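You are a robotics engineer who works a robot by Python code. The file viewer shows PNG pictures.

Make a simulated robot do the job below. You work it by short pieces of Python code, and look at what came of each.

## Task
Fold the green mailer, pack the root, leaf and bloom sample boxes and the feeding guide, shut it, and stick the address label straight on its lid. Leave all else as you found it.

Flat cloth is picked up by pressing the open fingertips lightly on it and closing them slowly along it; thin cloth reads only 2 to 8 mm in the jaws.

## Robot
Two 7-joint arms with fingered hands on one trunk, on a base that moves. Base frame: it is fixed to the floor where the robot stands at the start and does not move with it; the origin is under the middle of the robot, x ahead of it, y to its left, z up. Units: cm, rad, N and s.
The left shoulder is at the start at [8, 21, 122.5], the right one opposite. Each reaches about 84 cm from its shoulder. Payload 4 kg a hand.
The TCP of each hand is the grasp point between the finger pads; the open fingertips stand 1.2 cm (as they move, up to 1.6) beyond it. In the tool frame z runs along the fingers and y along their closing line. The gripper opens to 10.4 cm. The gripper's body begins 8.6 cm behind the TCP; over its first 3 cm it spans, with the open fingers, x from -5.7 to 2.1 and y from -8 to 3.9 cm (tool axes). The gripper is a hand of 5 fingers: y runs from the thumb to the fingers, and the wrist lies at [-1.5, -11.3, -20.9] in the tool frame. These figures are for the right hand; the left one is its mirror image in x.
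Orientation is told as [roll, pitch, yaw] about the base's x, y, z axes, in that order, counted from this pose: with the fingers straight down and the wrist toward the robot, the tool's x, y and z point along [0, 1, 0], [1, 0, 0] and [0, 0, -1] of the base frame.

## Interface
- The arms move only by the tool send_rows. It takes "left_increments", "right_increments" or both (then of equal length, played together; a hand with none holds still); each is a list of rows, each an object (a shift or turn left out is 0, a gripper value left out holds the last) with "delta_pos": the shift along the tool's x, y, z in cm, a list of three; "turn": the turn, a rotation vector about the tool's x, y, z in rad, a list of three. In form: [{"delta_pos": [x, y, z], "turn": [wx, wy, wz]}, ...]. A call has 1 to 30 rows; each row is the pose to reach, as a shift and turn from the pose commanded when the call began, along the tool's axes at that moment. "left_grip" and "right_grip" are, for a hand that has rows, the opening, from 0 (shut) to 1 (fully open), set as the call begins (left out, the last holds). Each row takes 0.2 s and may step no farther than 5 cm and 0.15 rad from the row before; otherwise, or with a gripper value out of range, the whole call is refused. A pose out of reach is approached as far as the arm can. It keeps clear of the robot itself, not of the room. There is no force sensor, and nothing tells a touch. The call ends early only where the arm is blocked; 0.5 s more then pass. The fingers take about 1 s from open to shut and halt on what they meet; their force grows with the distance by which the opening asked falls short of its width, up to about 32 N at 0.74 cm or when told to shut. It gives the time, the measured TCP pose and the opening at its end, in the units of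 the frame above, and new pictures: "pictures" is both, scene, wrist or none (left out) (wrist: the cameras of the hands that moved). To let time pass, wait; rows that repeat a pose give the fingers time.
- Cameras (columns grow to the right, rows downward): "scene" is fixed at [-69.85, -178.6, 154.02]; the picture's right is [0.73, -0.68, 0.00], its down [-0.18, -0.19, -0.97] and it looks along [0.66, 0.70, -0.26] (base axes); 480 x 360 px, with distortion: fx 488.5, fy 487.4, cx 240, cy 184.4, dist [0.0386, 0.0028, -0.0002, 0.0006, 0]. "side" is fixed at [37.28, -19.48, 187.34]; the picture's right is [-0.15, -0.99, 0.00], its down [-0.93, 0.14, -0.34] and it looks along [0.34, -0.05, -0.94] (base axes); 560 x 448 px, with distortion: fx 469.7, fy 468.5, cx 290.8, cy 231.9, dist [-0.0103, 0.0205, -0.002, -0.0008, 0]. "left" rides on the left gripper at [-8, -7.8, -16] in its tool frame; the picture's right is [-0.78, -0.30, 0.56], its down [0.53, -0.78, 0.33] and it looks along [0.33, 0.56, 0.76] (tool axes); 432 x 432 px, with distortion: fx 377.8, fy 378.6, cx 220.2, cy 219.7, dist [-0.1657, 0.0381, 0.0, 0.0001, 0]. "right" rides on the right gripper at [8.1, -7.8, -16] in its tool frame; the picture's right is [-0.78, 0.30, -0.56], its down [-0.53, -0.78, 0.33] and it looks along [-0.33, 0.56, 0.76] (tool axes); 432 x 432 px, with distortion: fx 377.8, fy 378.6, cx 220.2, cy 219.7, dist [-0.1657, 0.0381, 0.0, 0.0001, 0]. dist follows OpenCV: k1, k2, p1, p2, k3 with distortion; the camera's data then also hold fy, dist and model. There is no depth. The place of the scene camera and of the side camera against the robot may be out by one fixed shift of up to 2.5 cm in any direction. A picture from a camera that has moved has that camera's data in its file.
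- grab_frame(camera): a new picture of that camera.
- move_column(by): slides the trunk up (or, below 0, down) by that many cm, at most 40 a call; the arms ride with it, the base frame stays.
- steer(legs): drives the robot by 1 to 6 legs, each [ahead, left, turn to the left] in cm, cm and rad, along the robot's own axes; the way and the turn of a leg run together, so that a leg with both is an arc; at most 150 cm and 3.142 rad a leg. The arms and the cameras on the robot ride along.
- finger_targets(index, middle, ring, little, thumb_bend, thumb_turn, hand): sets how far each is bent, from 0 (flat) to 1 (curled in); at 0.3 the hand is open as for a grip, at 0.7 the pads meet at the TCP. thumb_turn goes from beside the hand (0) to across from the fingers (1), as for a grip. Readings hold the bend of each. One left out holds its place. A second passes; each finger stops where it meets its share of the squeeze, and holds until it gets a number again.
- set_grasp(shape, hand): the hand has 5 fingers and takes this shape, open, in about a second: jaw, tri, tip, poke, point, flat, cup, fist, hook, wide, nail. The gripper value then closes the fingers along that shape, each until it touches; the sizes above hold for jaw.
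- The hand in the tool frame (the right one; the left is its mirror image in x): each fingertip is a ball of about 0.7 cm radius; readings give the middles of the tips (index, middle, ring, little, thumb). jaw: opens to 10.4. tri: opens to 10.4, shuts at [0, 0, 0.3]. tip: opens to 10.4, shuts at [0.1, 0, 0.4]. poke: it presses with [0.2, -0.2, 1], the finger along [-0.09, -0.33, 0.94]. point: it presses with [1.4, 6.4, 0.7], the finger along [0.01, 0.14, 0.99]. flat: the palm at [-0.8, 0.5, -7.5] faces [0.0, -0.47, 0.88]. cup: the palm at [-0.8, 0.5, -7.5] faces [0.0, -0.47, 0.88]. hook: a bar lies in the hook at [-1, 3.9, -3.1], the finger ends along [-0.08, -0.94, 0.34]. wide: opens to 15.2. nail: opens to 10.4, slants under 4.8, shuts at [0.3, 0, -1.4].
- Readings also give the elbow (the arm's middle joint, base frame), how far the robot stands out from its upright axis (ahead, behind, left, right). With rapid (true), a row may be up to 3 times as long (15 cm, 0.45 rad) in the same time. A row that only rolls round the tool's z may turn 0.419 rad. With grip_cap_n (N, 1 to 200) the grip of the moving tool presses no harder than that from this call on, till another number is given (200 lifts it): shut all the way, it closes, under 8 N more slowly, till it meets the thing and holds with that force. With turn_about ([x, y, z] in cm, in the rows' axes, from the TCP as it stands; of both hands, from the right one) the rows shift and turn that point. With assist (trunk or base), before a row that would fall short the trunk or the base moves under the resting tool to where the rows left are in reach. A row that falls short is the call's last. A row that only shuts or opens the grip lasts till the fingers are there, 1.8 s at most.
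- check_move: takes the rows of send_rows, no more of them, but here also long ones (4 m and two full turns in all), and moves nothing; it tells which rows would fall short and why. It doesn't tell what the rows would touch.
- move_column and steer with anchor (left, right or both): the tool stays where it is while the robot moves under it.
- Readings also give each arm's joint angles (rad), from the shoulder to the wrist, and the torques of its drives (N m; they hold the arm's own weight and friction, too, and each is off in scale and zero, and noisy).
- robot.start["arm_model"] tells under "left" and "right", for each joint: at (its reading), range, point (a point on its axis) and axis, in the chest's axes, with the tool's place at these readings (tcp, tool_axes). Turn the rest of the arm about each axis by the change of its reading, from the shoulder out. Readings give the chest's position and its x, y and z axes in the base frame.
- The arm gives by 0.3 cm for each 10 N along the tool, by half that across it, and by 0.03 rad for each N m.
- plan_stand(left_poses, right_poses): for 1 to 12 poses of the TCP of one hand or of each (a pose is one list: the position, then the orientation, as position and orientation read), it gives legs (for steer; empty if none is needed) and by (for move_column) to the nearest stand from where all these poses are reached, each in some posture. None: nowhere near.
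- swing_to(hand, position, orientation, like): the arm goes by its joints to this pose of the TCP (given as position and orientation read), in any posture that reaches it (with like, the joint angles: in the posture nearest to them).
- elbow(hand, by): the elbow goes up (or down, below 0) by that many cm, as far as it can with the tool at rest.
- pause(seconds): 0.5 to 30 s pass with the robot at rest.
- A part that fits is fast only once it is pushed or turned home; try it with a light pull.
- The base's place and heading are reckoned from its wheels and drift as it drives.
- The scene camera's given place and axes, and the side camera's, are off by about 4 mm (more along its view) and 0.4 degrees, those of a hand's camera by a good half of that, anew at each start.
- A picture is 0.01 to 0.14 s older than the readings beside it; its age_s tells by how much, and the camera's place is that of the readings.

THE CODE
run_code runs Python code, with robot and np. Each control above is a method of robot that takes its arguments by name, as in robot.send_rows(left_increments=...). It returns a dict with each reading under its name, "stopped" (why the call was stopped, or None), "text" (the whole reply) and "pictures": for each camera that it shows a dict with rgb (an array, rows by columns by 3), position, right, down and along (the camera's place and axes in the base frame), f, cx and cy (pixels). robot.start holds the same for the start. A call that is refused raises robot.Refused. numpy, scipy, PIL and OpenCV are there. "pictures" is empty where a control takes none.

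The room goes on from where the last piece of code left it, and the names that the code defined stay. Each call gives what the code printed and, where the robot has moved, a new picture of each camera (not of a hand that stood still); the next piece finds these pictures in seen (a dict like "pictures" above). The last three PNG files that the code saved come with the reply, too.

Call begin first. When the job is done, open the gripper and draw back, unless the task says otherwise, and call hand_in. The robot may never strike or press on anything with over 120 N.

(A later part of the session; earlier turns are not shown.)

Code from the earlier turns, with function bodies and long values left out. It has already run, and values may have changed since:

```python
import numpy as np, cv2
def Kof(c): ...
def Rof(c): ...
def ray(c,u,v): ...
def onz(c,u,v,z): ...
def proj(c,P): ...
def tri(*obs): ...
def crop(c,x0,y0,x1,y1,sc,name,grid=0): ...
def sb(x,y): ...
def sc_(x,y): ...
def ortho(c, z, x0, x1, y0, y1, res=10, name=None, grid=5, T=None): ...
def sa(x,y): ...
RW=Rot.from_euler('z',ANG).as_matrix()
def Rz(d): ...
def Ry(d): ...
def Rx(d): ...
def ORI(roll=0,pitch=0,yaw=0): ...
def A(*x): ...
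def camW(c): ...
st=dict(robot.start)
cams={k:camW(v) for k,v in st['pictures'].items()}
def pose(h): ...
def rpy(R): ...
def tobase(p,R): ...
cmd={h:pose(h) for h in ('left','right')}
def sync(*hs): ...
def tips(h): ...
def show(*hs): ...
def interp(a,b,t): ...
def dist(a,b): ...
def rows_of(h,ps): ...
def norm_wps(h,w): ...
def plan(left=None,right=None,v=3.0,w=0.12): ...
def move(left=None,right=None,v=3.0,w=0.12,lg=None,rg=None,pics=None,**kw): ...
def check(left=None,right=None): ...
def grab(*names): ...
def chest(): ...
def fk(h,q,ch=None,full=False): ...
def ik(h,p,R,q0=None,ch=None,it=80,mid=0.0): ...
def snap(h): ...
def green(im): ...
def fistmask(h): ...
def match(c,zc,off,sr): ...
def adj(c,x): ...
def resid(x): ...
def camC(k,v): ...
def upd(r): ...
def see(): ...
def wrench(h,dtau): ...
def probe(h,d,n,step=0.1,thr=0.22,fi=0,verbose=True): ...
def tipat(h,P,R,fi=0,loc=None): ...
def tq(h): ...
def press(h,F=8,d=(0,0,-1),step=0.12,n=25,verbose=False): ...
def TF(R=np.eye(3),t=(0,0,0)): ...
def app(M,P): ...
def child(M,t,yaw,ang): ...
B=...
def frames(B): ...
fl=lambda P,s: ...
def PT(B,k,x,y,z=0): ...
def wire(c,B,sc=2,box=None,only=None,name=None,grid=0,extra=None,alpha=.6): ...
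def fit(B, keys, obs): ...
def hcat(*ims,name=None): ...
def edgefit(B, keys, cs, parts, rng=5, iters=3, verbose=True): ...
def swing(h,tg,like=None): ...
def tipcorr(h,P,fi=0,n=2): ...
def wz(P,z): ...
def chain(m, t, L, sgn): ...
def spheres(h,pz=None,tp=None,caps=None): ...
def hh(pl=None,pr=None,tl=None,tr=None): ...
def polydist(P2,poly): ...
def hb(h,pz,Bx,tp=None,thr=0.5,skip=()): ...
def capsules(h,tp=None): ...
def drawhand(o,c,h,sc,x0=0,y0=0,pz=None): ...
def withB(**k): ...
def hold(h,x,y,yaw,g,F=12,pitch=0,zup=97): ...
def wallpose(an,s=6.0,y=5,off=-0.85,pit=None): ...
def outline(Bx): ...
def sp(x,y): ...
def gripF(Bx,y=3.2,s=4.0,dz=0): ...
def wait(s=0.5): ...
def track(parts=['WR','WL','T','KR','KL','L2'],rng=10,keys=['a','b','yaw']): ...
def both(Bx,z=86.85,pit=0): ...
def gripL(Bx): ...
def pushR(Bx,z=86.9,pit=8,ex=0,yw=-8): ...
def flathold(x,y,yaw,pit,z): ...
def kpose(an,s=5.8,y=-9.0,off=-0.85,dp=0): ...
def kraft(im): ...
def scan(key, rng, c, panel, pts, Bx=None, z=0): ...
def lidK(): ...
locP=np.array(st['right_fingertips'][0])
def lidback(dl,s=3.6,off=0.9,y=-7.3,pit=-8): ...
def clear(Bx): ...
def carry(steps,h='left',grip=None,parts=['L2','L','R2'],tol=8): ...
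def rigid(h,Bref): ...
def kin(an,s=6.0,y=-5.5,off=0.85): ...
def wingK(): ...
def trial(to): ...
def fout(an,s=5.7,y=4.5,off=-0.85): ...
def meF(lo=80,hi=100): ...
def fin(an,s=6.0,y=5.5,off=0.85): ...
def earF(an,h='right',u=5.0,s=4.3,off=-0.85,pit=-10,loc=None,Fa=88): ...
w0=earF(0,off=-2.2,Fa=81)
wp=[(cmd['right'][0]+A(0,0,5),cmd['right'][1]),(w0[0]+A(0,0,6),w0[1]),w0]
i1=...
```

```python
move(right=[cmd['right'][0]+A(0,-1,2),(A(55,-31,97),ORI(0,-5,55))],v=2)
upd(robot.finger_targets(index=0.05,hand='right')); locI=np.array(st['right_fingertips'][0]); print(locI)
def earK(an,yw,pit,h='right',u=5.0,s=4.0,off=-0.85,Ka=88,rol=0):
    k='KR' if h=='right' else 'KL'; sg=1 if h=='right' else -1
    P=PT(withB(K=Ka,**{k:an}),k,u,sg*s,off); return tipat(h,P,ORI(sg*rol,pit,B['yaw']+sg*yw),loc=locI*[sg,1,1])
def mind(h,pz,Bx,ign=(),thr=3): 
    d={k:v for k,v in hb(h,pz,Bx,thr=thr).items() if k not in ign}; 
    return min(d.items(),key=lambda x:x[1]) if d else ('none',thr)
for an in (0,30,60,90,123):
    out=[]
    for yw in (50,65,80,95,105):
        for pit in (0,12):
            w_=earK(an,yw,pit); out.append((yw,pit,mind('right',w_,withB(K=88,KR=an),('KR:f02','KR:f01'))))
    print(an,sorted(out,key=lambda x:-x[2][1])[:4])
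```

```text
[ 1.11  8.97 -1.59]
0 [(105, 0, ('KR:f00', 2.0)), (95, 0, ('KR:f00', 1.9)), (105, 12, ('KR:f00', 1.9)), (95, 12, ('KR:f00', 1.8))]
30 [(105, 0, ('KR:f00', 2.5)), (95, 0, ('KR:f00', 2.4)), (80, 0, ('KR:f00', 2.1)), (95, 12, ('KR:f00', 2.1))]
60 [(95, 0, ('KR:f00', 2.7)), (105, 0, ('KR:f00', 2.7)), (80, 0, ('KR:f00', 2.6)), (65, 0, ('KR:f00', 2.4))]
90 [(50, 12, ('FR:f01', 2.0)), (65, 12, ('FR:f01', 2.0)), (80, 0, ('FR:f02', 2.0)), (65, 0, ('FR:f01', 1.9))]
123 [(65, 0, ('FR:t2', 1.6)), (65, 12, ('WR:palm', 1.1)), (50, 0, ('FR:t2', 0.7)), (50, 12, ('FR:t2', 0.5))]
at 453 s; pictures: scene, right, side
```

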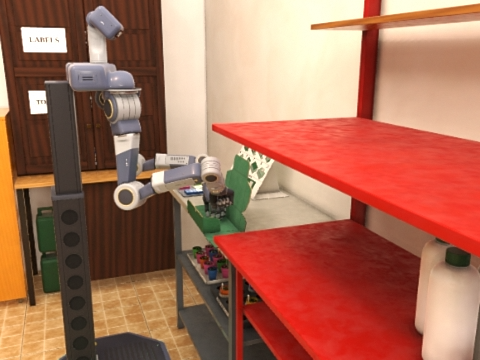

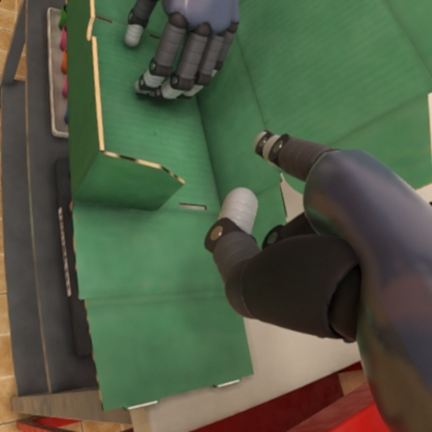

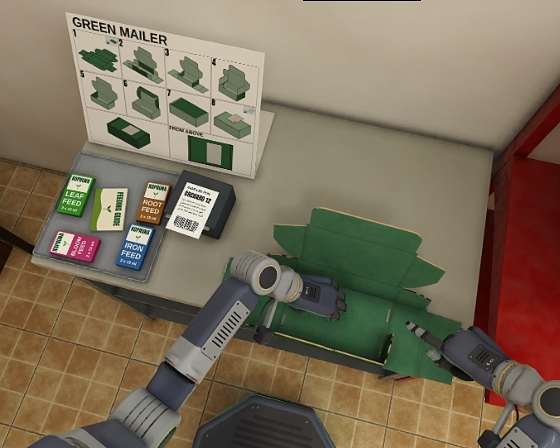

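```python
YW=lambda an: np.interp(an,[0,30,60,90,123],[90,84,75,68,65]); PI_=lambda an: np.interp(an,[0,90,123],[12,10,5])
def eK(an,h='right',**k): return earK(an,YW(an),PI_(an),h=h,**k)
def pathcheck(h,wps,Bx,thr=0.6,other=True):
    P=plan(**{h:wps},v=1.5,w=0.12)[h];out={};q=st[h+'_joint angles'];els=[];m=(99,)
    for pz in P:
        for k,v in hb(h,pz,Bx,thr=thr).items(): out[k]=min(out.get(k,9),v)
        if other: m=min(m,hh(*((pz,pose('right')) if h=='left' else (pose('left'),pz))))
    print(h,'hits',out,'hands',m); t=check(**{h:wps[-30:]}); print(t.split('\n')[0]); return 'every row' in t
wp=[eK(0,u=6.8,s=10,off=3,Ka=78),eK(0,u=6.8,s=9.6,off=-2.2,Ka=78),eK(0,u=5.3,s=4.2,off=-1.8,Ka=78)]
ok=pathcheck('right',wp,B)
```

```text
right hits {} hands (13.3, 'f10', 'f02')
every row is in reach
at 453 s; pictures: scene, side
```

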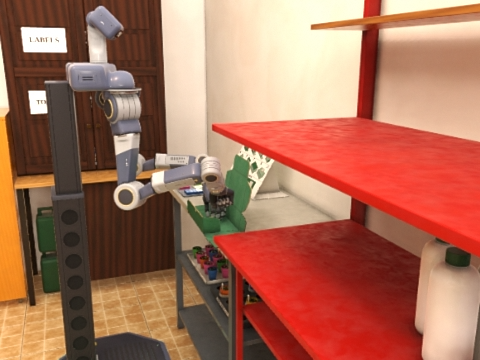

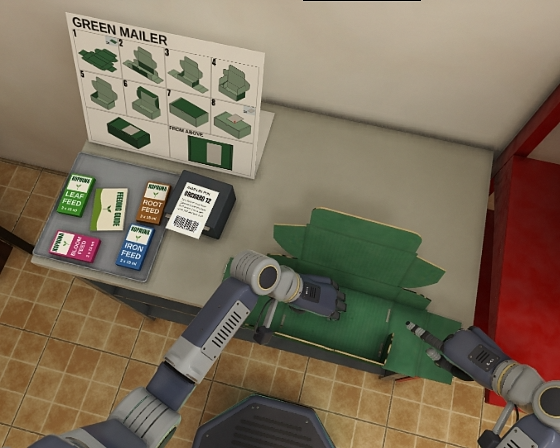

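```python
for w_ in wp:
    ok=move(right=w_,v=1.5,w=0.08); show('right')
    el=RW.T@np.array(st['right_elbow'])
    if not ok or (el[0]>42 and el[1]<-34 and el[2]>122): print('elbow!');break
print(fk('right',st['right_joint angles'],None,True)[2][5])
```

```text
right p [ 65.7  -37.35  97.11] rpy [ 0.1 11.7 87.3] err [-0.04  0.12  0.1 ] [ 0.3  0.1 -0.2] gap 4.59 elb [ 37. -40. 116.] q [ 0.81  0.85 -0.78  1.    1.   -1.71 -1.66]
right p [ 70.7  -37.64  95.54] rpy [ 0.1 11.7 87.2] err [-0.04  0.05 -0.  ] [ 0.3  0.1 -0.3] gap 4.59 elb [ 42. -39. 119.] q [ 0.64  0.99 -0.74  0.65  1.03 -1.59 -1.76]
right p [ 69.33 -36.11  90.39] rpy [ 0.1 11.9 87.2] err [0.03 0.01 0.05] [ 0.1  0.1 -0.3] gap 4.59 elb [ 41. -38. 117.] q [ 0.63  0.9  -0.78  0.63  1.03 -1.48 -1.79]
[ 70.32 -42.75 113.21]
at 458 s; pictures: scene, right, side
```

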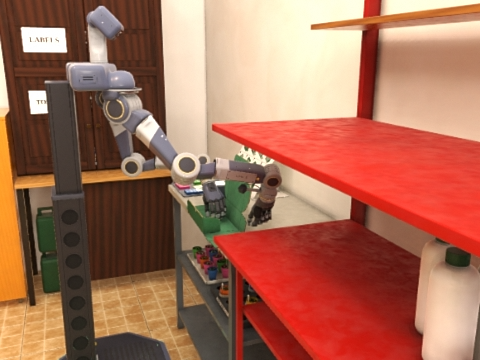

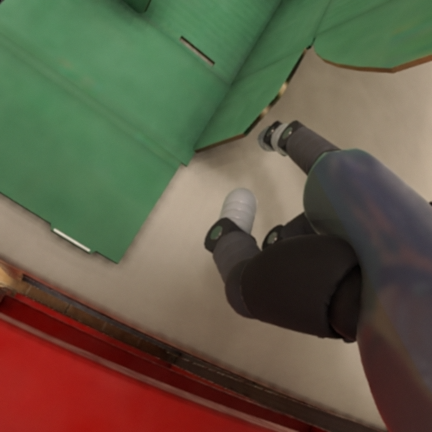

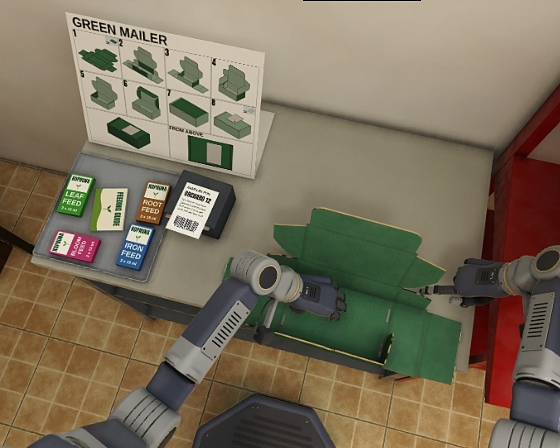

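```python
move(right=[eK(an,u=4.8,s=4.6,Ka=min(88,80+an*0.3)) for an in (0,15,30,45,60,75,90,105,115,124)],v=0.8,w=0.08); grab('left','side','right'); i1=cams['left'];i2=cams['side'];i3=cams['right']
move(right=[eK(an,u=4.8,s=4.6) for an in (110,95,80)]+[eK(70,off=-2.5)],v=0.8,w=0.08); wait(1); grab('left','right'); track(['R2','R','L2'],5)
print(lidK()); B['K']=lidK()[0]; B['KR']=85; b1=withB(KR=123)
hcat(wire(i1,b1,1.3),wire(cams['left'],B,1.3),wire(cams['right'],B,1.3),name='a.png'); show()
```

```text
{'a': 63.42, 'b': -9.78, 'yaw': -14.0} n 16 med 0.17
(98.1, 0.45)
left p [59.42 -5.45 87.38] rpy [  0.1  -0.4 -85.2] err [-0.11 -0.03  0.79] [-0.4 -0.1 -0.3] gap 5.36 elb [ 32.  17. 108.] q [-0.27  0.34 -0.09  1.19  0.64 -1.27 -1.23]
right p [ 60.14 -34.32  90.47] rpy [-0.1 10.3 70.1] err [-0.12  0.08 -0.02] [ 0.1 -0.2  0. ] gap 3.81 elb [ 30. -35. 110.] q [ 0.99  0.52 -0.81  1.25  0.83 -1.57 -1.45]
at 467 s; pictures: scene, right, side, a.png
```

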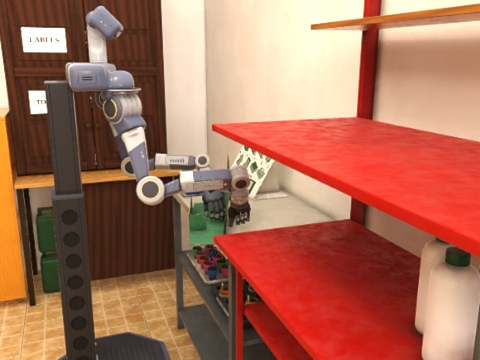

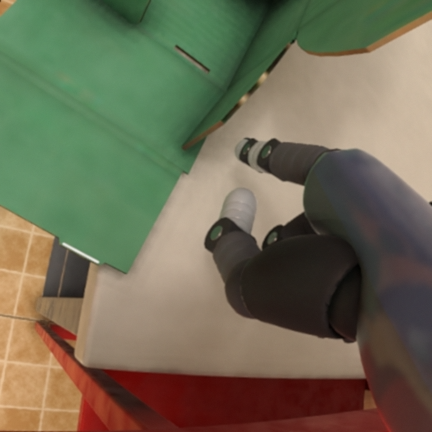

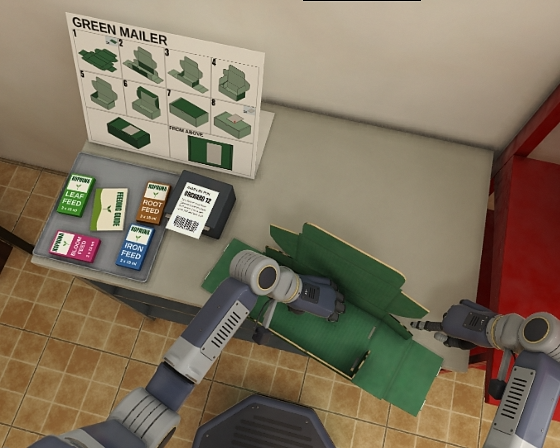

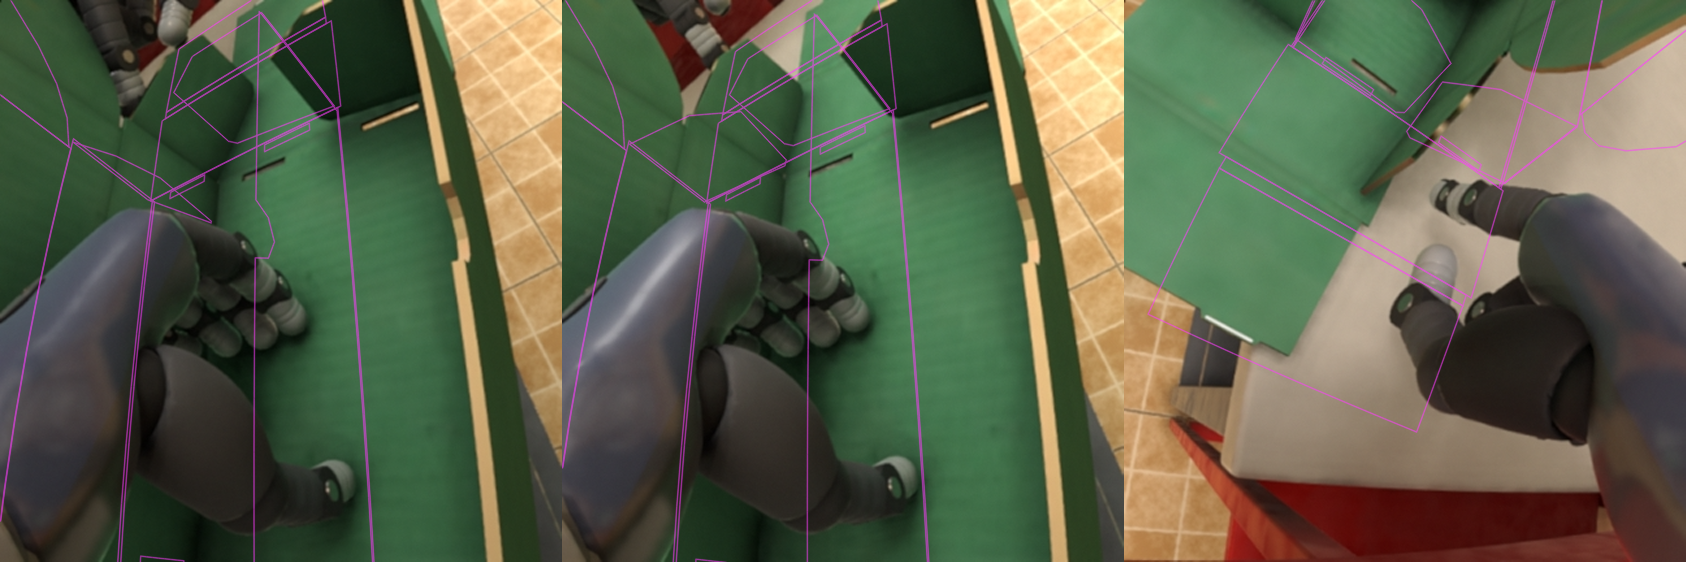

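```python
see(); c=cams['side']
move(right=cmd['right'][0]+A(1,-1,7),v=1.5,pics='wrist'); grab('side','left'); c=cams['side']
B.update(a=58,b=-10,yaw=-21,K=90,KR=10)
fit(B,['a','b','yaw'],[(c,'L2',(7,-6.55),(236,238.5)),(c,'L2',(7,6.55),(202,285)),(c,'R2',(7,-6.55),(416,416.5))])
track(['R2','R','L2'],5); B['K']=lidK()[0]; print(B['K'])
edgefit(B,['KR'],[cams['right']],['KR'],10,3)
hcat(wire(cams['side'],B,2.2,(190,190,480,440)),wire(cams['left'],B,1.3),wire(cams['right'],B,1.3),name='a.png'); print(tips('left'))
```

```text
{'a': 58.15, 'b': -7.45, 'yaw': -17.31} res [1.3 0.5 0.5]
{'a': 58.1, 'b': -7.17, 'yaw': -16.95} n 111 med 0.25
106.0
{'KR': 3.91} n 9 med 0.05
[[59.12 -8.59 87.14]
 [60.75 -8.62 87.17]
 [62.54 -8.77 87.39]
 [63.91 -8.9  88.63]
 [59.11 -1.53 87.14]]
at 469 s; pictures: scene, right, side, a.png
```

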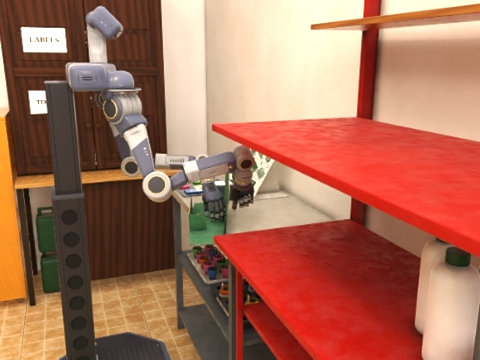

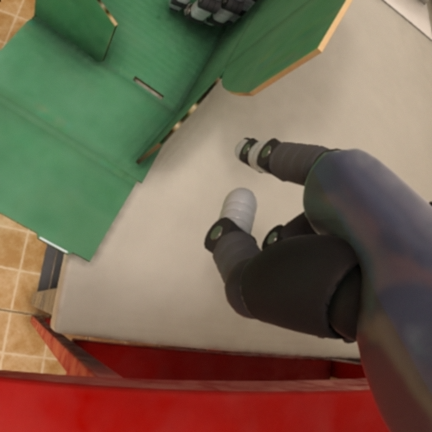

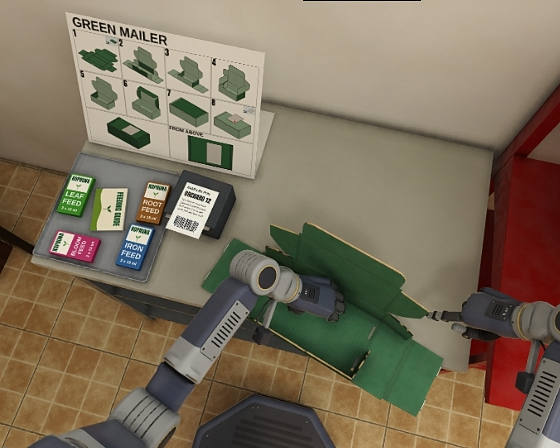

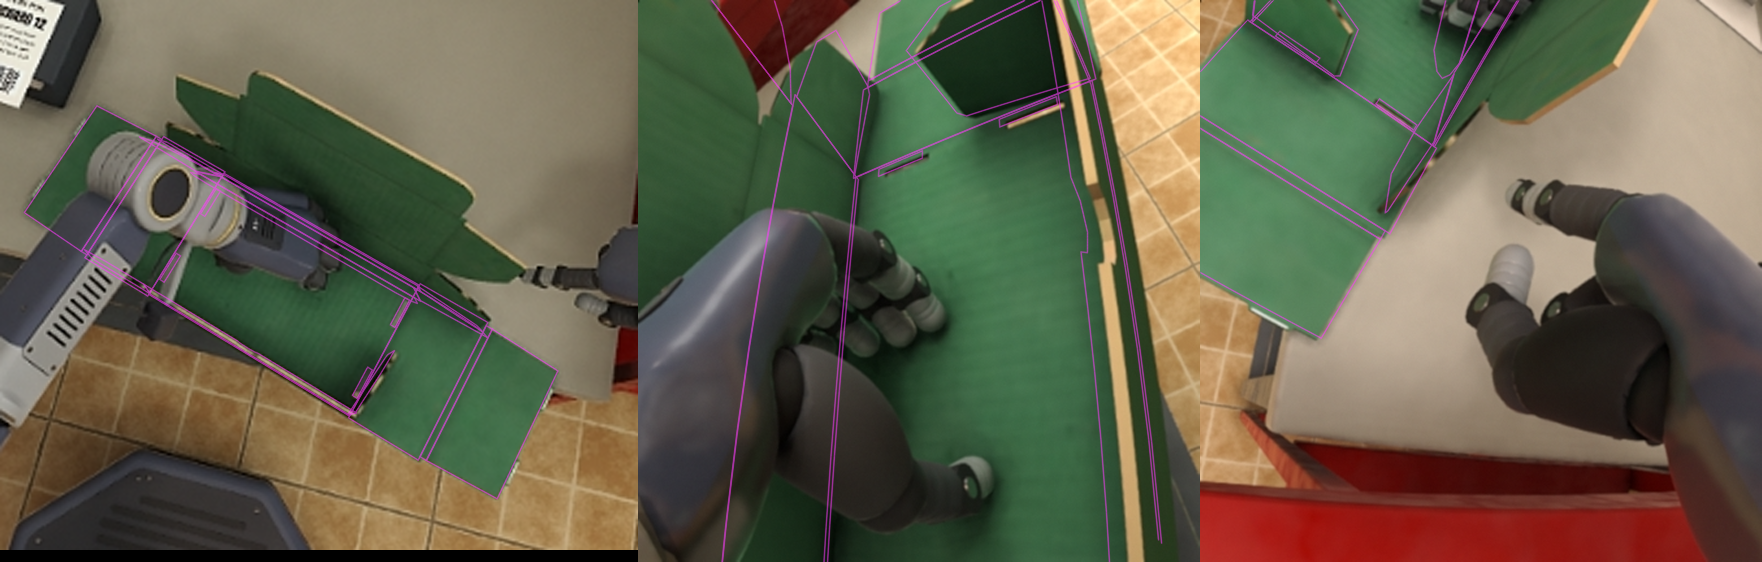

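```python
B.update(K=87,KR=10)
def lidK(lo=65,hi=100): return scan('K',np.arange(lo,hi,.25),cams['side'],'T',[(6.5,-7.5),(6.5,7.5)])
move(right=(A(56,-32,102),ORI(0,5,55)),v=2.5)
move(left=[cmd['left'][0]+A(0,0,1.2),cmd['left'][0]+A(-1.5,0,2),cmd['left'][0]+A(-1.5,0,11)],v=1.2)
track(['R2','R','L2','L'],6); print(lidK())
def pinchF(y=3.0,dy=-8,h='left'):
    p,R=gripF(B,y=y); R=ORI(0,0,B['yaw']+dy); move(**{h:(wz(p,99),R),h[0]+'g':0.45}); move(**{h:(p,R)},v=1.5)
    move(**{h:cmd[h],h[0]+'g':0.0},grip_cap_n=20); wait(); move(**{h:cmd[h][0]+A(0,0,.25)})
def unpinch(h='left'):
    move(**{h:cmd[h][0]+A(0,0,-0.25)}); move(**{h:cmd[h],h[0]+'g':0.45}); wait(); move(**{h:cmd[h][0]+A(0,0,8)},v=2,pics='wrist')
pinchF(); track(['R2','R','L2'],6)
carry([(58.5,-10,-11),(60,-10,-1)],grip=rigid('left',B))
unpinch(); track(['R2','R','L2'],6); print(lidK())
hcat(wire(cams['side'],B,2.4,(190,170,480,420)),wire(cams['left'],B,1.4),name='a.png');
```

```text
{'a': 58.55, 'b': -7.33, 'yaw': -18.05} n 99 med 0.46
(87.5, 0.62)
{'a': 59.06, 'b': -6.92, 'yaw': -11.93} n 100 med 0.29
{'a': 58.75, 'b': -9.61, 'yaw': -7.56} n 99 med 0.29
{'printer': 3.4, 'shelf': 4.4, 'card': 18.3}
{'a': 59.99, 'b': -9.86, 'yaw': 0.2} n 106 med 0.44
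{'printer': 4.7, 'shelf': 4.7, 'card': 20.5}
{'a': 59.8, 'b': -9.9, 'yaw': 0.21} n 105 med 0.28
(86.6, 0.65)
at 487 s; pictures: scene, right, left, side, a.png
```

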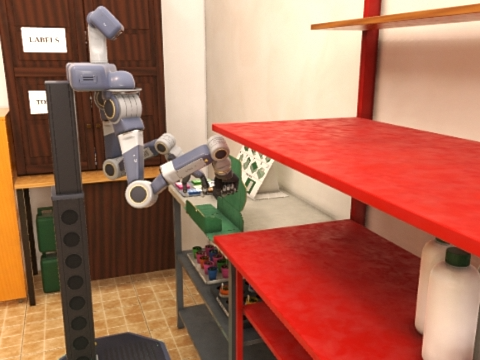

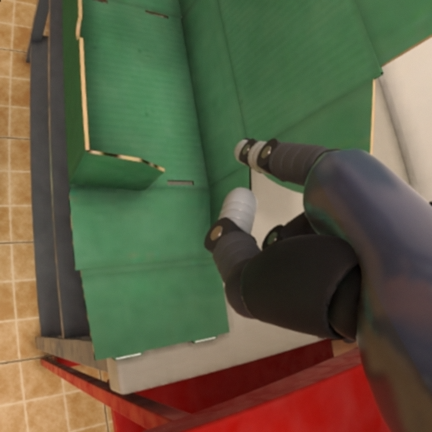

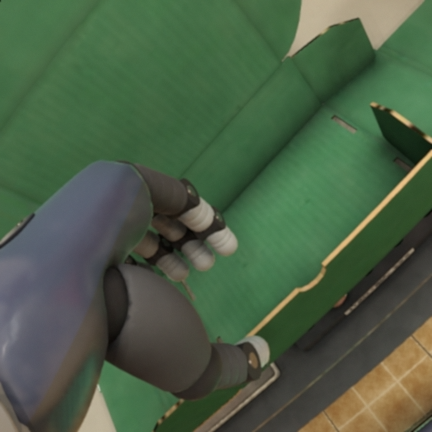

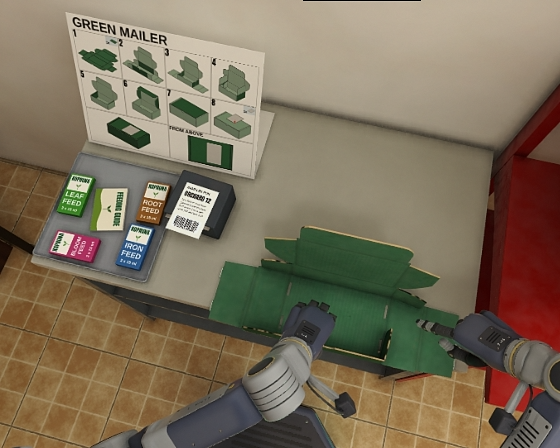

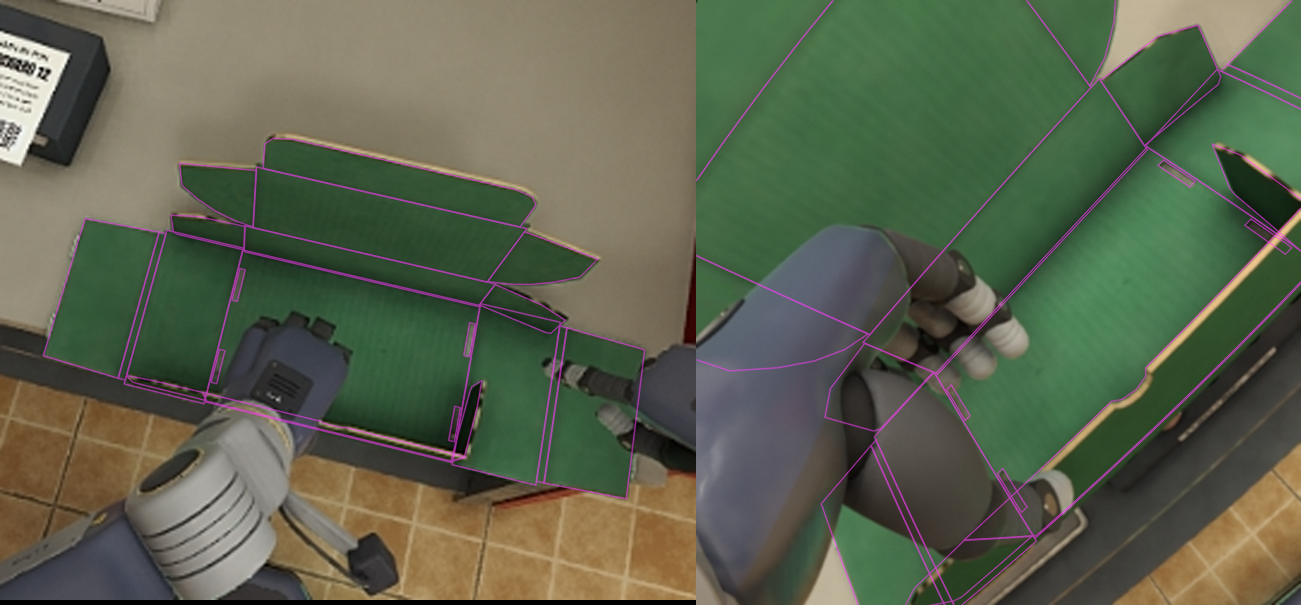

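```python
B.update(K=86.6,KR=8)
move(left=(A(53,-1,101),ORI(0,0,-45)),lg=1.0)
R=ORI(0,0,B['yaw']-85); P=PT(B,'base',-0.6,2.0); print(hb('left',(wz(P,87.3),R),withB(KR=123)),hh((wz(P,87.3),R),eK(123)))
hold('left',-0.6,2.0,-85,1.0,F=27,zup=100); track(['R2','R','L2'],5)
wp=[eK(0,u=6.8,s=10,off=3,Ka=87),eK(0,u=6.8,s=9.6,off=-2.0,Ka=87),eK(5,u=5.5,s=4.0,off=-1.8,Ka=87)]
if pathcheck('right',wp,B):
    move(right=wp,v=1.5,w=0.08); y0=B['yaw']; ims=[]
    for an in (15,30,45,60):
        move(right=eK(an,u=5.4,s=3.6,Ka=89),v=0.7,w=0.08,pics='wrist'); grab('left'); edgefit(B,['a','b','yaw'],[cams['left'],cams['right']],['R2','R','slots'],8,3)
        ims.append(wire(cams['right'],withB(KR=an,K=89),1)); show('left')
        if abs(B['yaw']-y0)>4: break
    hcat(*ims,name='a.png')
```

```text
{'base:f02': -0.1, 'base:f12': -0.2, 'base:f22': 0.2, 'base:t2': -0.1} (3.6, 'f11', 'f02')
left pressed [-3.8  3.2 27.8] steps 15 tips z [87.1  86.99 87.51 89.27 87.04] cmd [59.2  -7.9  85.74]
{'a': 59.75, 'b': -9.94, 'yaw': 0.36} n 89 med 0.32
right hits {} hands (12.5, 'f10', 'f02')
every row is in reach
{'a': 59.89, 'b': -10.08, 'yaw': 0.36} n 113 med 0.34
left p [59.23 -8.16 87.3 ] rpy [  0.6  -1.5 -84.7] err [ 0.03 -0.25  1.56] [-1.5 -0.8  0.1] gap 9.57 elb [ 32.  16. 108.] q [-0.31  0.35 -0.12  1.16  0.65 -1.2  -1.19]
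{'a': 59.69, 'b': -10.1, 'yaw': 0.42} n 104 med 0.41
left p [59.22 -8.14 87.3 ] rpy [  0.6  -1.5 -84.8] err [ 0.02 -0.24  1.56] [-1.5 -0.8 -0. ] gap 9.48 elb [ 32.  16. 108.] q [-0.31  0.35 -0.12  1.16  0.65 -1.2  -1.19]
{'a': 59.74, 'b': -10.12, 'yaw': 0.53} n 121 med 0.42
left p [59.23 -8.09 87.31] rpy [  0.6  -1.7 -84.9] err [ 0.03 -0.19  1.57] [-1.7 -0.8 -0.1] gap 9.37 elb [ 32.  16. 108.] q [-0.31  0.36 -0.12  1.16  0.66 -1.2  -1.19]
{'a': 59.81, 'b': -10.02, 'yaw': 0.45} n 119 med 0.57
left p [59.23 -8.09 87.29] rpy [  0.7  -1.5 -85. ] err [ 0.03 -0.19  1.55] [-1.4 -0.9 -0.2] gap 9.34 elb [ 32.  16. 108.] q [-0.31  0.36 -0.12  1.16  0.65 -1.2  -1.19]
at 522 s; pictures: scene, right, left, side, a.png
```

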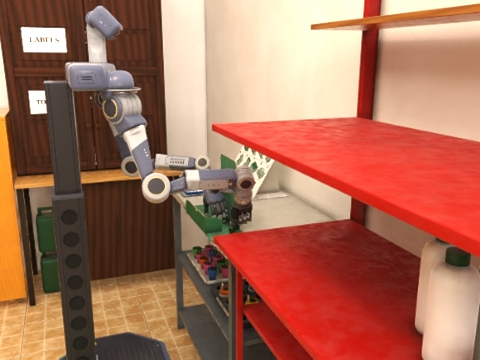

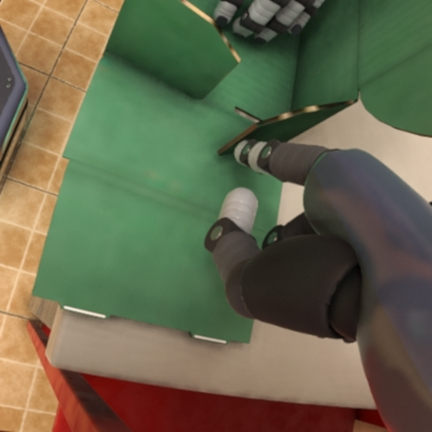

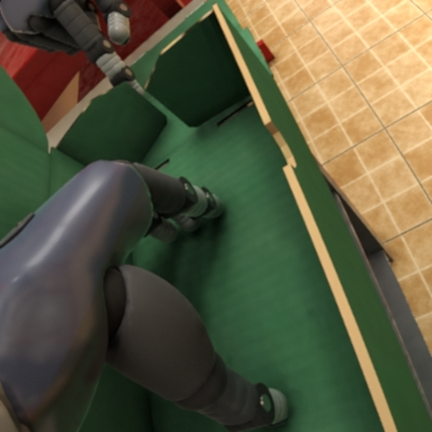

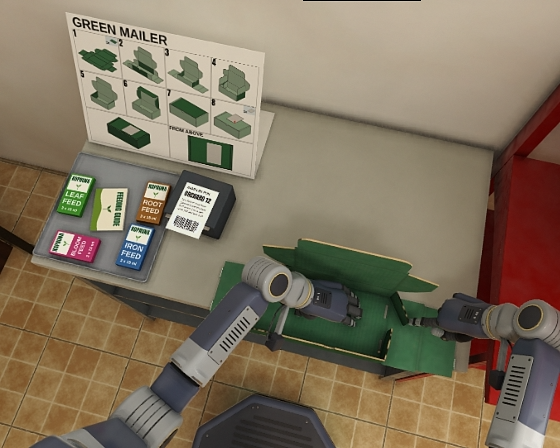

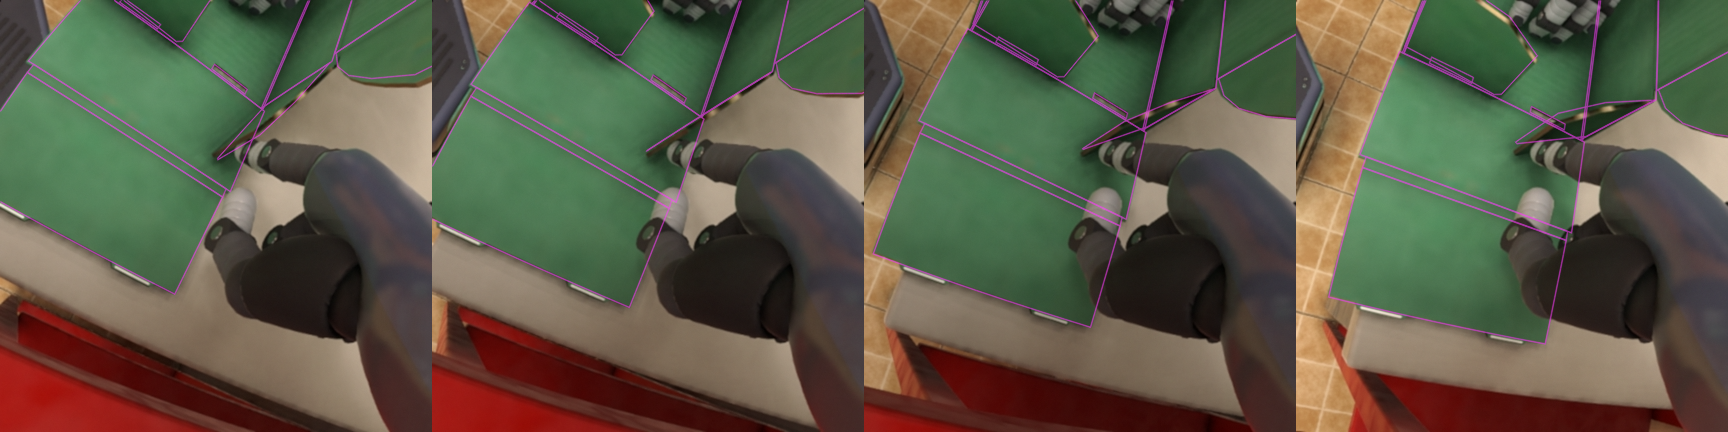

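```python
move(right=[eK(an,u=5.3,s=3.6,Ka=89) for an in (75,90,105,115,126)],v=0.7,w=0.08,pics='wrist'); grab('left'); i1=cams['left'];i3=cams['right']
move(right=[eK(an,u=5.3,s=3.6) for an in (110,95,80)]+[eK(70,off=-2.5)],v=0.8,w=0.08); wait(1); grab('left','right'); track(['R2','R','L2'],5)
print(lidK()); B['K']=lidK()[0]; B['KR']=85; b1=withB(KR=123)
hcat(wire(i3,b1,1.3),wire(cams['left'],B,1.3),wire(cams['right'],B,1.3),name='a.png'); show()
```

```text
{'a': 59.79, 'b': -9.95, 'yaw': 0.4} n 91 med 0.28
(87.5, 0.67)
left p [59.25 -8.14 87.28] rpy [  0.8  -1.5 -84.8] err [ 0.06 -0.24  1.54] [-1.4 -0.9 -0. ] gap 9.38 elb [ 32.  16. 108.] q [-0.31  0.36 -0.12  1.16  0.65 -1.2  -1.19]
right p [ 61.81 -33.9   90.47] rpy [-0.2 10.5 72.9] err [ 0.1   0.06 -0.02] [-0.1 -0.1 -0.1] gap 3.78 elb [ 31. -36. 111.] q [ 0.93  0.58 -0.82  1.18  0.87 -1.55 -1.47]
at 535 s; pictures: scene, right, side, a.png
```

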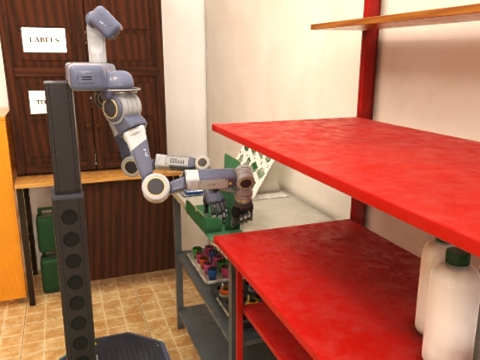

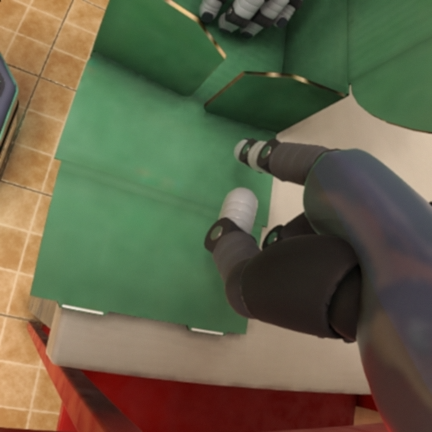

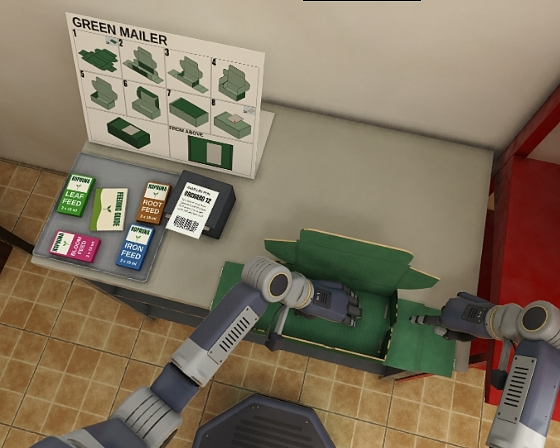

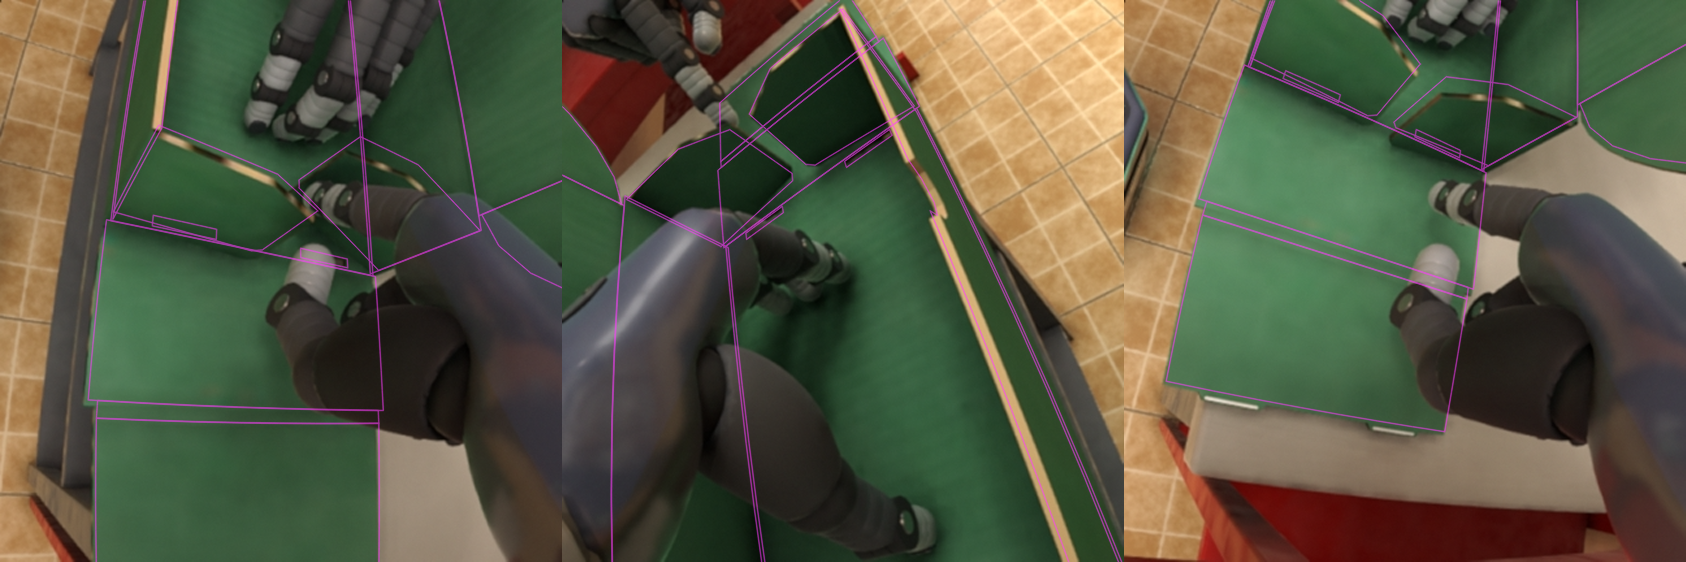

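```python
move(right=[eK(an,u=5.3,s=3.6,Ka=89) for an in (80,95,110,122,133)],v=0.8,w=0.08)
move(right=[eK(an,u=5.3,s=3.6) for an in (115,95,80)]+[eK(70,off=-2.5)],v=0.8,w=0.08,pics='wrist'); wait(.5); grab('right','left')
edgefit(B,['KR','FR'],[cams['right'],cams['left']],['KR','FR'],6,3); print(scan('KR',np.arange(70,100,.5),cams['right'],'KR',[(1,6.95),(4.2,6.75),(6.6,5.45)]),scan('FR',np.arange(70,100,.5),cams['right'],'FR',[(3,-6.85),(4.2,-6.75),(6.6,-5.45)]))
i1=wire(cams['right'],B,1.5)
move(right=[cmd['right'][0]+A(0,0,5),(A(50,-32,98),ORI(0,0,45))],v=2.5)
move(left=cmd['left'][0]+A(0,0,2.5),v=0.6); move(left=cmd['left'],lg=0.7)
P=PT(B,'base',-0.6,5.4); move(left=wz(P,88.1)); press('left',22,step=0.2); track(['R2','R','L2'],5)
upd(robot.finger_targets(index=0.0,hand='right')); locI=np.array(st['right_fingertips'][0])
def sidelift(an,h='right',u=6.0,off=-0.85,xin=None):
    k='R' if h=='right' else 'L'; sg=1 if h=='right' else -1
    x=-6.1+2.5*np.clip((an-20)/50,0,1) if xin is None else xin
    P=PT(withB(**{k:an}),k,u,sg*x,off); return tipat(h,P,ORI(0,-42+27*np.clip(an/90,0,1),B['yaw']+sg*28),loc=locI*[sg,1,1])
p,R=sidelift(0,off=-1.7); print(p+R@locI)
wp=[(p+A(-5,-2,10),ORI(0,-25,30)),(p+A(-4,-2,0),R),(p,R)]
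pathcheck('right',wp,B)
for an in (0,20,45,70,90): print(an,hb('right',sidelift(an),withB(R=an),thr=.3),ik('right',*sidelift(an))[1:])
hcat(i1,name='a.png');
```

```text
{'KR': 82.79, 'FR': 83.12} n 29 med 0.42
(84.4, 0.22) (81.8, 0.68)
left pressed [-4.6  2.3 25.8] steps 10 tips z [86.95 87.03 87.43 88.78 87.01] cmd [59.15 -4.56 86.  ]
{'a': 59.68, 'b': -9.96, 'yaw': 0.59} n 87 med 0.45
[ 53.76 -27.02  84.6 ]
right hits {'R:f01': 0.1, 'R:f02': 0.2, 'R1:f01': 0.3, 'R1:f02': 0.4, 'R2:f01': 0.6} hands (15.5, 'f00', 'f02')
every row is in reach
0 {'R:f01': -0.4, 'R:f02': -0.6, 'R1:f01': -0.1, 'R1:f02': -0.1, 'R2:f01': 0.3} (np.float64(0.0012719152710049457), array([ 22.39, -22.85, 106.4 ]), 0.24154626697115744)
20 {'R:f01': -0.5, 'R:f02': -0.4, 'R1:f01': -0.1, 'R1:f02': -0.2, 'R2:f01': 0.1, 'R2:f02': 0.2} (np.float64(0.00022902960009179964), array([ 23.01, -18.56, 106.73]), 0.19691770911477469)
45 {'R:f01': -0.2, 'R:f02': -0.1, 'R1:f01': -0.3, 'R1:f02': -0.2, 'R2:f01': -0.2, 'R2:f02': -0.1} (np.float64(0.00012145691940485318), array([ 23.2 , -14.88, 107.52]), 0.22062648256685558)
70 {'R:f01': 0.3, 'R:f02': 0.0, 'R1:f01': 0.2, 'R1:f02': 0.2, 'R2:f01': 0.2} (np.float64(0.0007285496245237271), array([ 22.81, -11.96, 108.52]), 0.2696943938616527)
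90 {'FR:f02': -0.3, 'R:f02': 0.0} (np.float64(0.00030015554361256856), array([ 22.21,  -9.66, 109.56]), 0.31688820965240927)
at 560 s; pictures: scene, right, left, side, a.png
```

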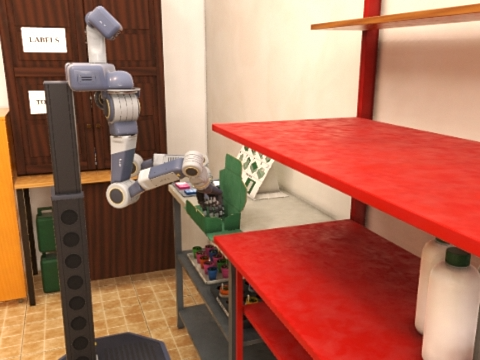

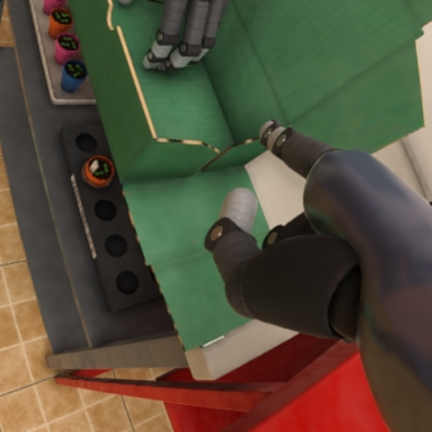

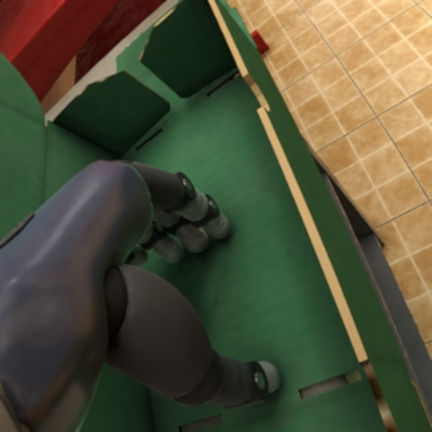

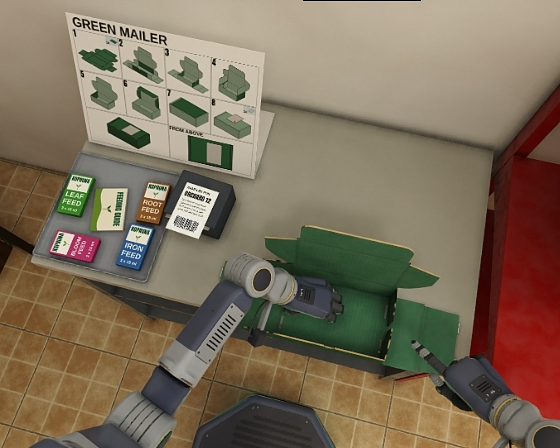

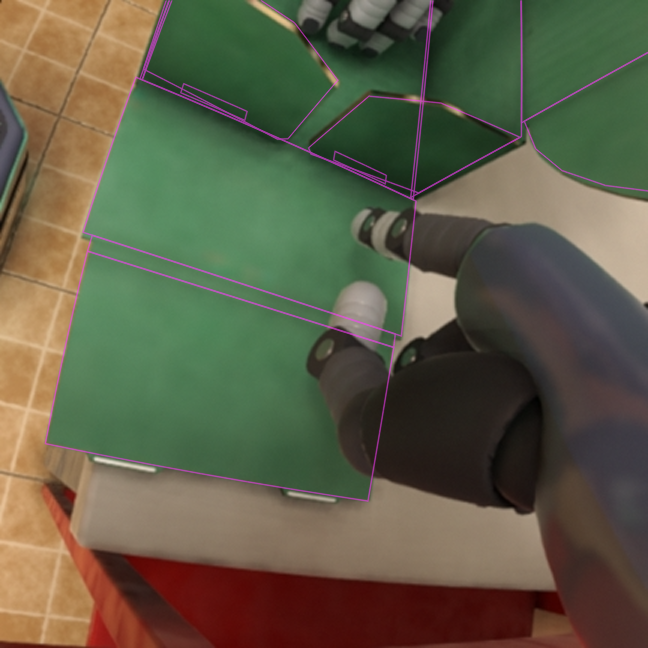

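```python
ok=move(right=wp[:2],v=2.5); ok=ok and move(right=wp[2],v=1,pics='wrist'); print(tips('right')[0]); show('right')
if ok:
    move(right=[sidelift(an) for an in range(0,61,10)],v=0.7,w=0.06,pics='wrist'); i1=cams['right']
    move(right=[sidelift(an) for an in (70,80,90,92)],v=0.6,w=0.06,pics='wrist'); grab('left','side')
    track(['L2','L'],5); b1=withB(R=90,FR=90,KR=90)
    hcat(wire(cams['side'],b1,2.3,(270,190,480,420)),wire(cams['left'],b1,1.3),wire(cams['right'],b1,1.3),name='a.png'); show()
```

```text
[ 53.64 -27.08  84.85]
right p [ 49.41 -30.74  76.57] rpy [  0.1 -41.9  28.7] err [-0.13 -0.02 -0.04] [0.  0.1 0.1] gap 5.05 elb [ 23. -23. 106.] q [ 1.36  0.07 -0.17  0.62  1.36 -1.51 -2.46]
{'a': 61.03, 'b': -9.88, 'yaw': 1.63} n 35 med 0.27
left p [59.28 -4.84 87.5 ] rpy [  0.3  -0.6 -84.6] err [ 0.13 -0.28  1.5 ] [-0.5 -0.4  0.2] gap 7.14 elb [ 31.  17. 107.] q [-0.24  0.32 -0.1   1.21  0.64 -1.27 -1.24]
right p [ 49.31 -26.8   87.58] rpy [  0.3 -15.   28.2] err [-0.02 -0.01 -0.11] [ 0.2  0.1 -0.3] gap 5.88 elb [ 19. -11. 109.] q [ 1.29 -0.38 -0.3   1.72  0.81 -1.38 -1.68]
at 572 s; pictures: scene, right, side, a.png
```

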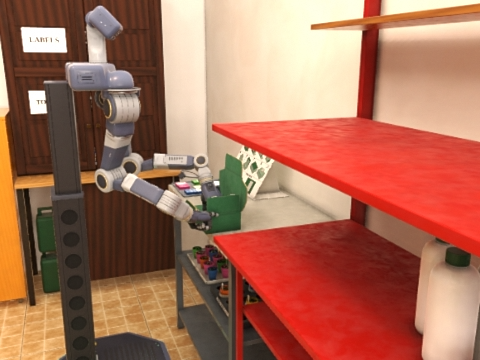

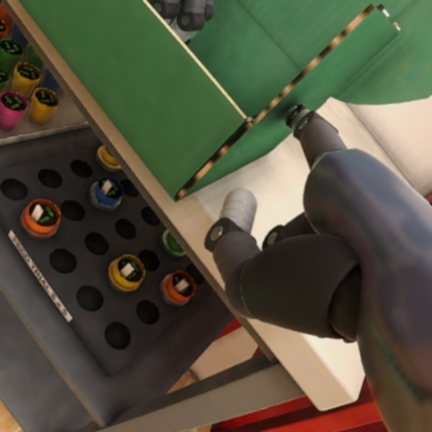

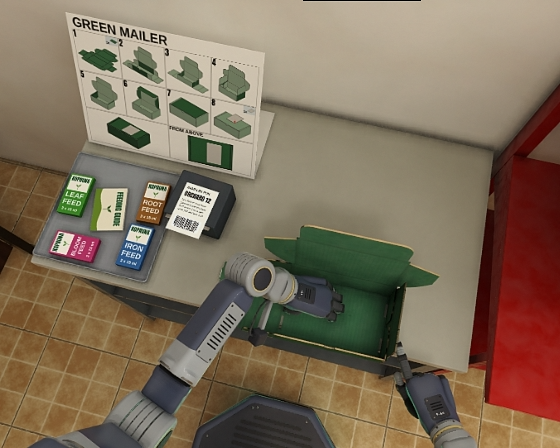

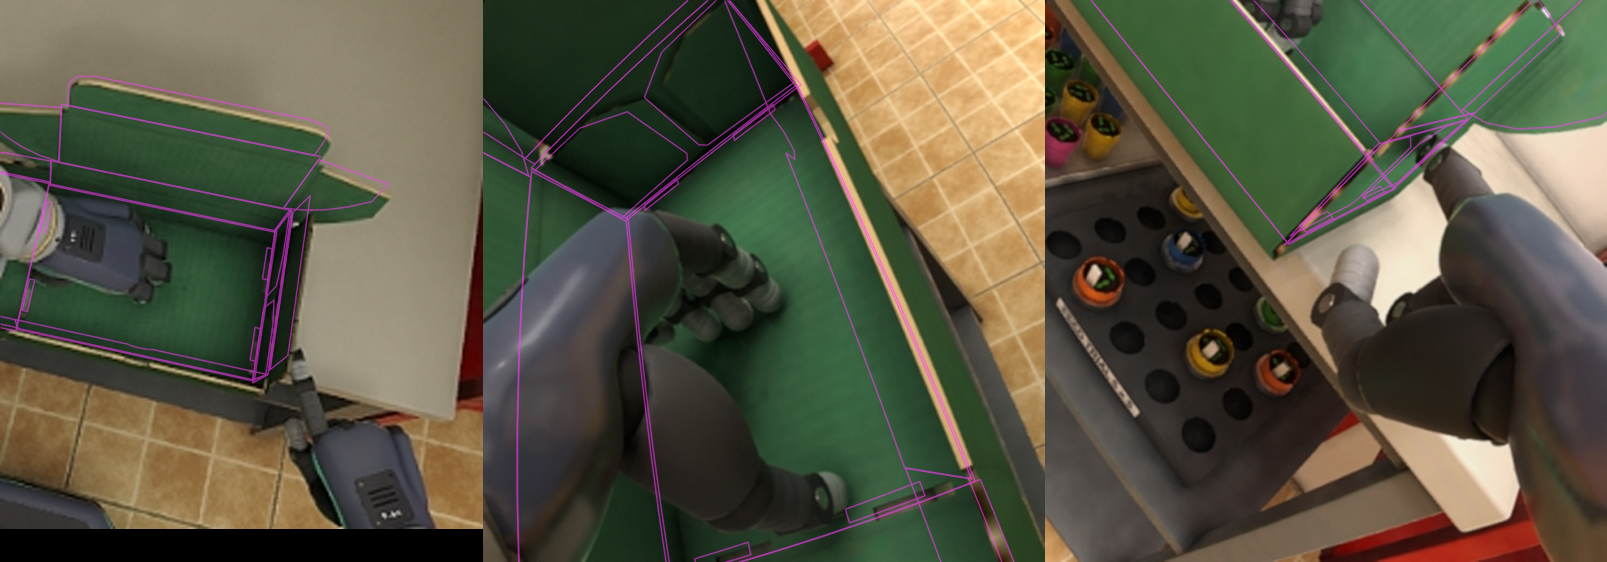

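```python
B.update(a=59.68,b=-9.96,yaw=0.59,FR=88,KR=88)
i0=wire(cams['left'],withB(R=90),1.3)
move(right=[sidelift(an,xin=-3.6) for an in (80,65,50)]+[sidelift(42,xin=-3.6,off=-1.5)],v=0.7,w=0.06); wait(.5)
move(right=[sidelift(42,xin=-10,off=-2.5),(A(48,-33,97),ORI(0,-5,40))],v=2,pics='wrist'); grab('side','left')
print(scan('R',np.arange(30,80,.5),cams['right'],'R',[(1,-7.25),(7,-7.25)]))
B['R']=52; edgefit(B,['R'],[cams['side']],['R2'],10,3)
hcat(i0,wire(cams['side'],B,2.3,(270,190,480,420)),wire(cams['right'],B,1.3),name='a.png'); show()
```

```text
(35.1, 0.68)
{'R': 57.51} n 42 med 0.52
left p [59.29 -4.86 87.5 ] rpy [  0.5  -0.6 -84.6] err [ 0.13 -0.3   1.5 ] [-0.5 -0.5  0.2] gap 7.14 elb [ 31.  17. 107.] q [-0.24  0.32 -0.1   1.21  0.65 -1.27 -1.24]
right p [ 47.86 -33.15  97.01] rpy [ 0.  -5.  39.7] err [-0.14 -0.15  0.01] [ 0.  -0.  -0.3] gap 5.07 elb [ 22. -20. 107.] q [ 1.2  -0.05 -0.29  1.91  0.74 -1.81 -1.41]
at 577 s; pictures: scene, right, side, a.png
```

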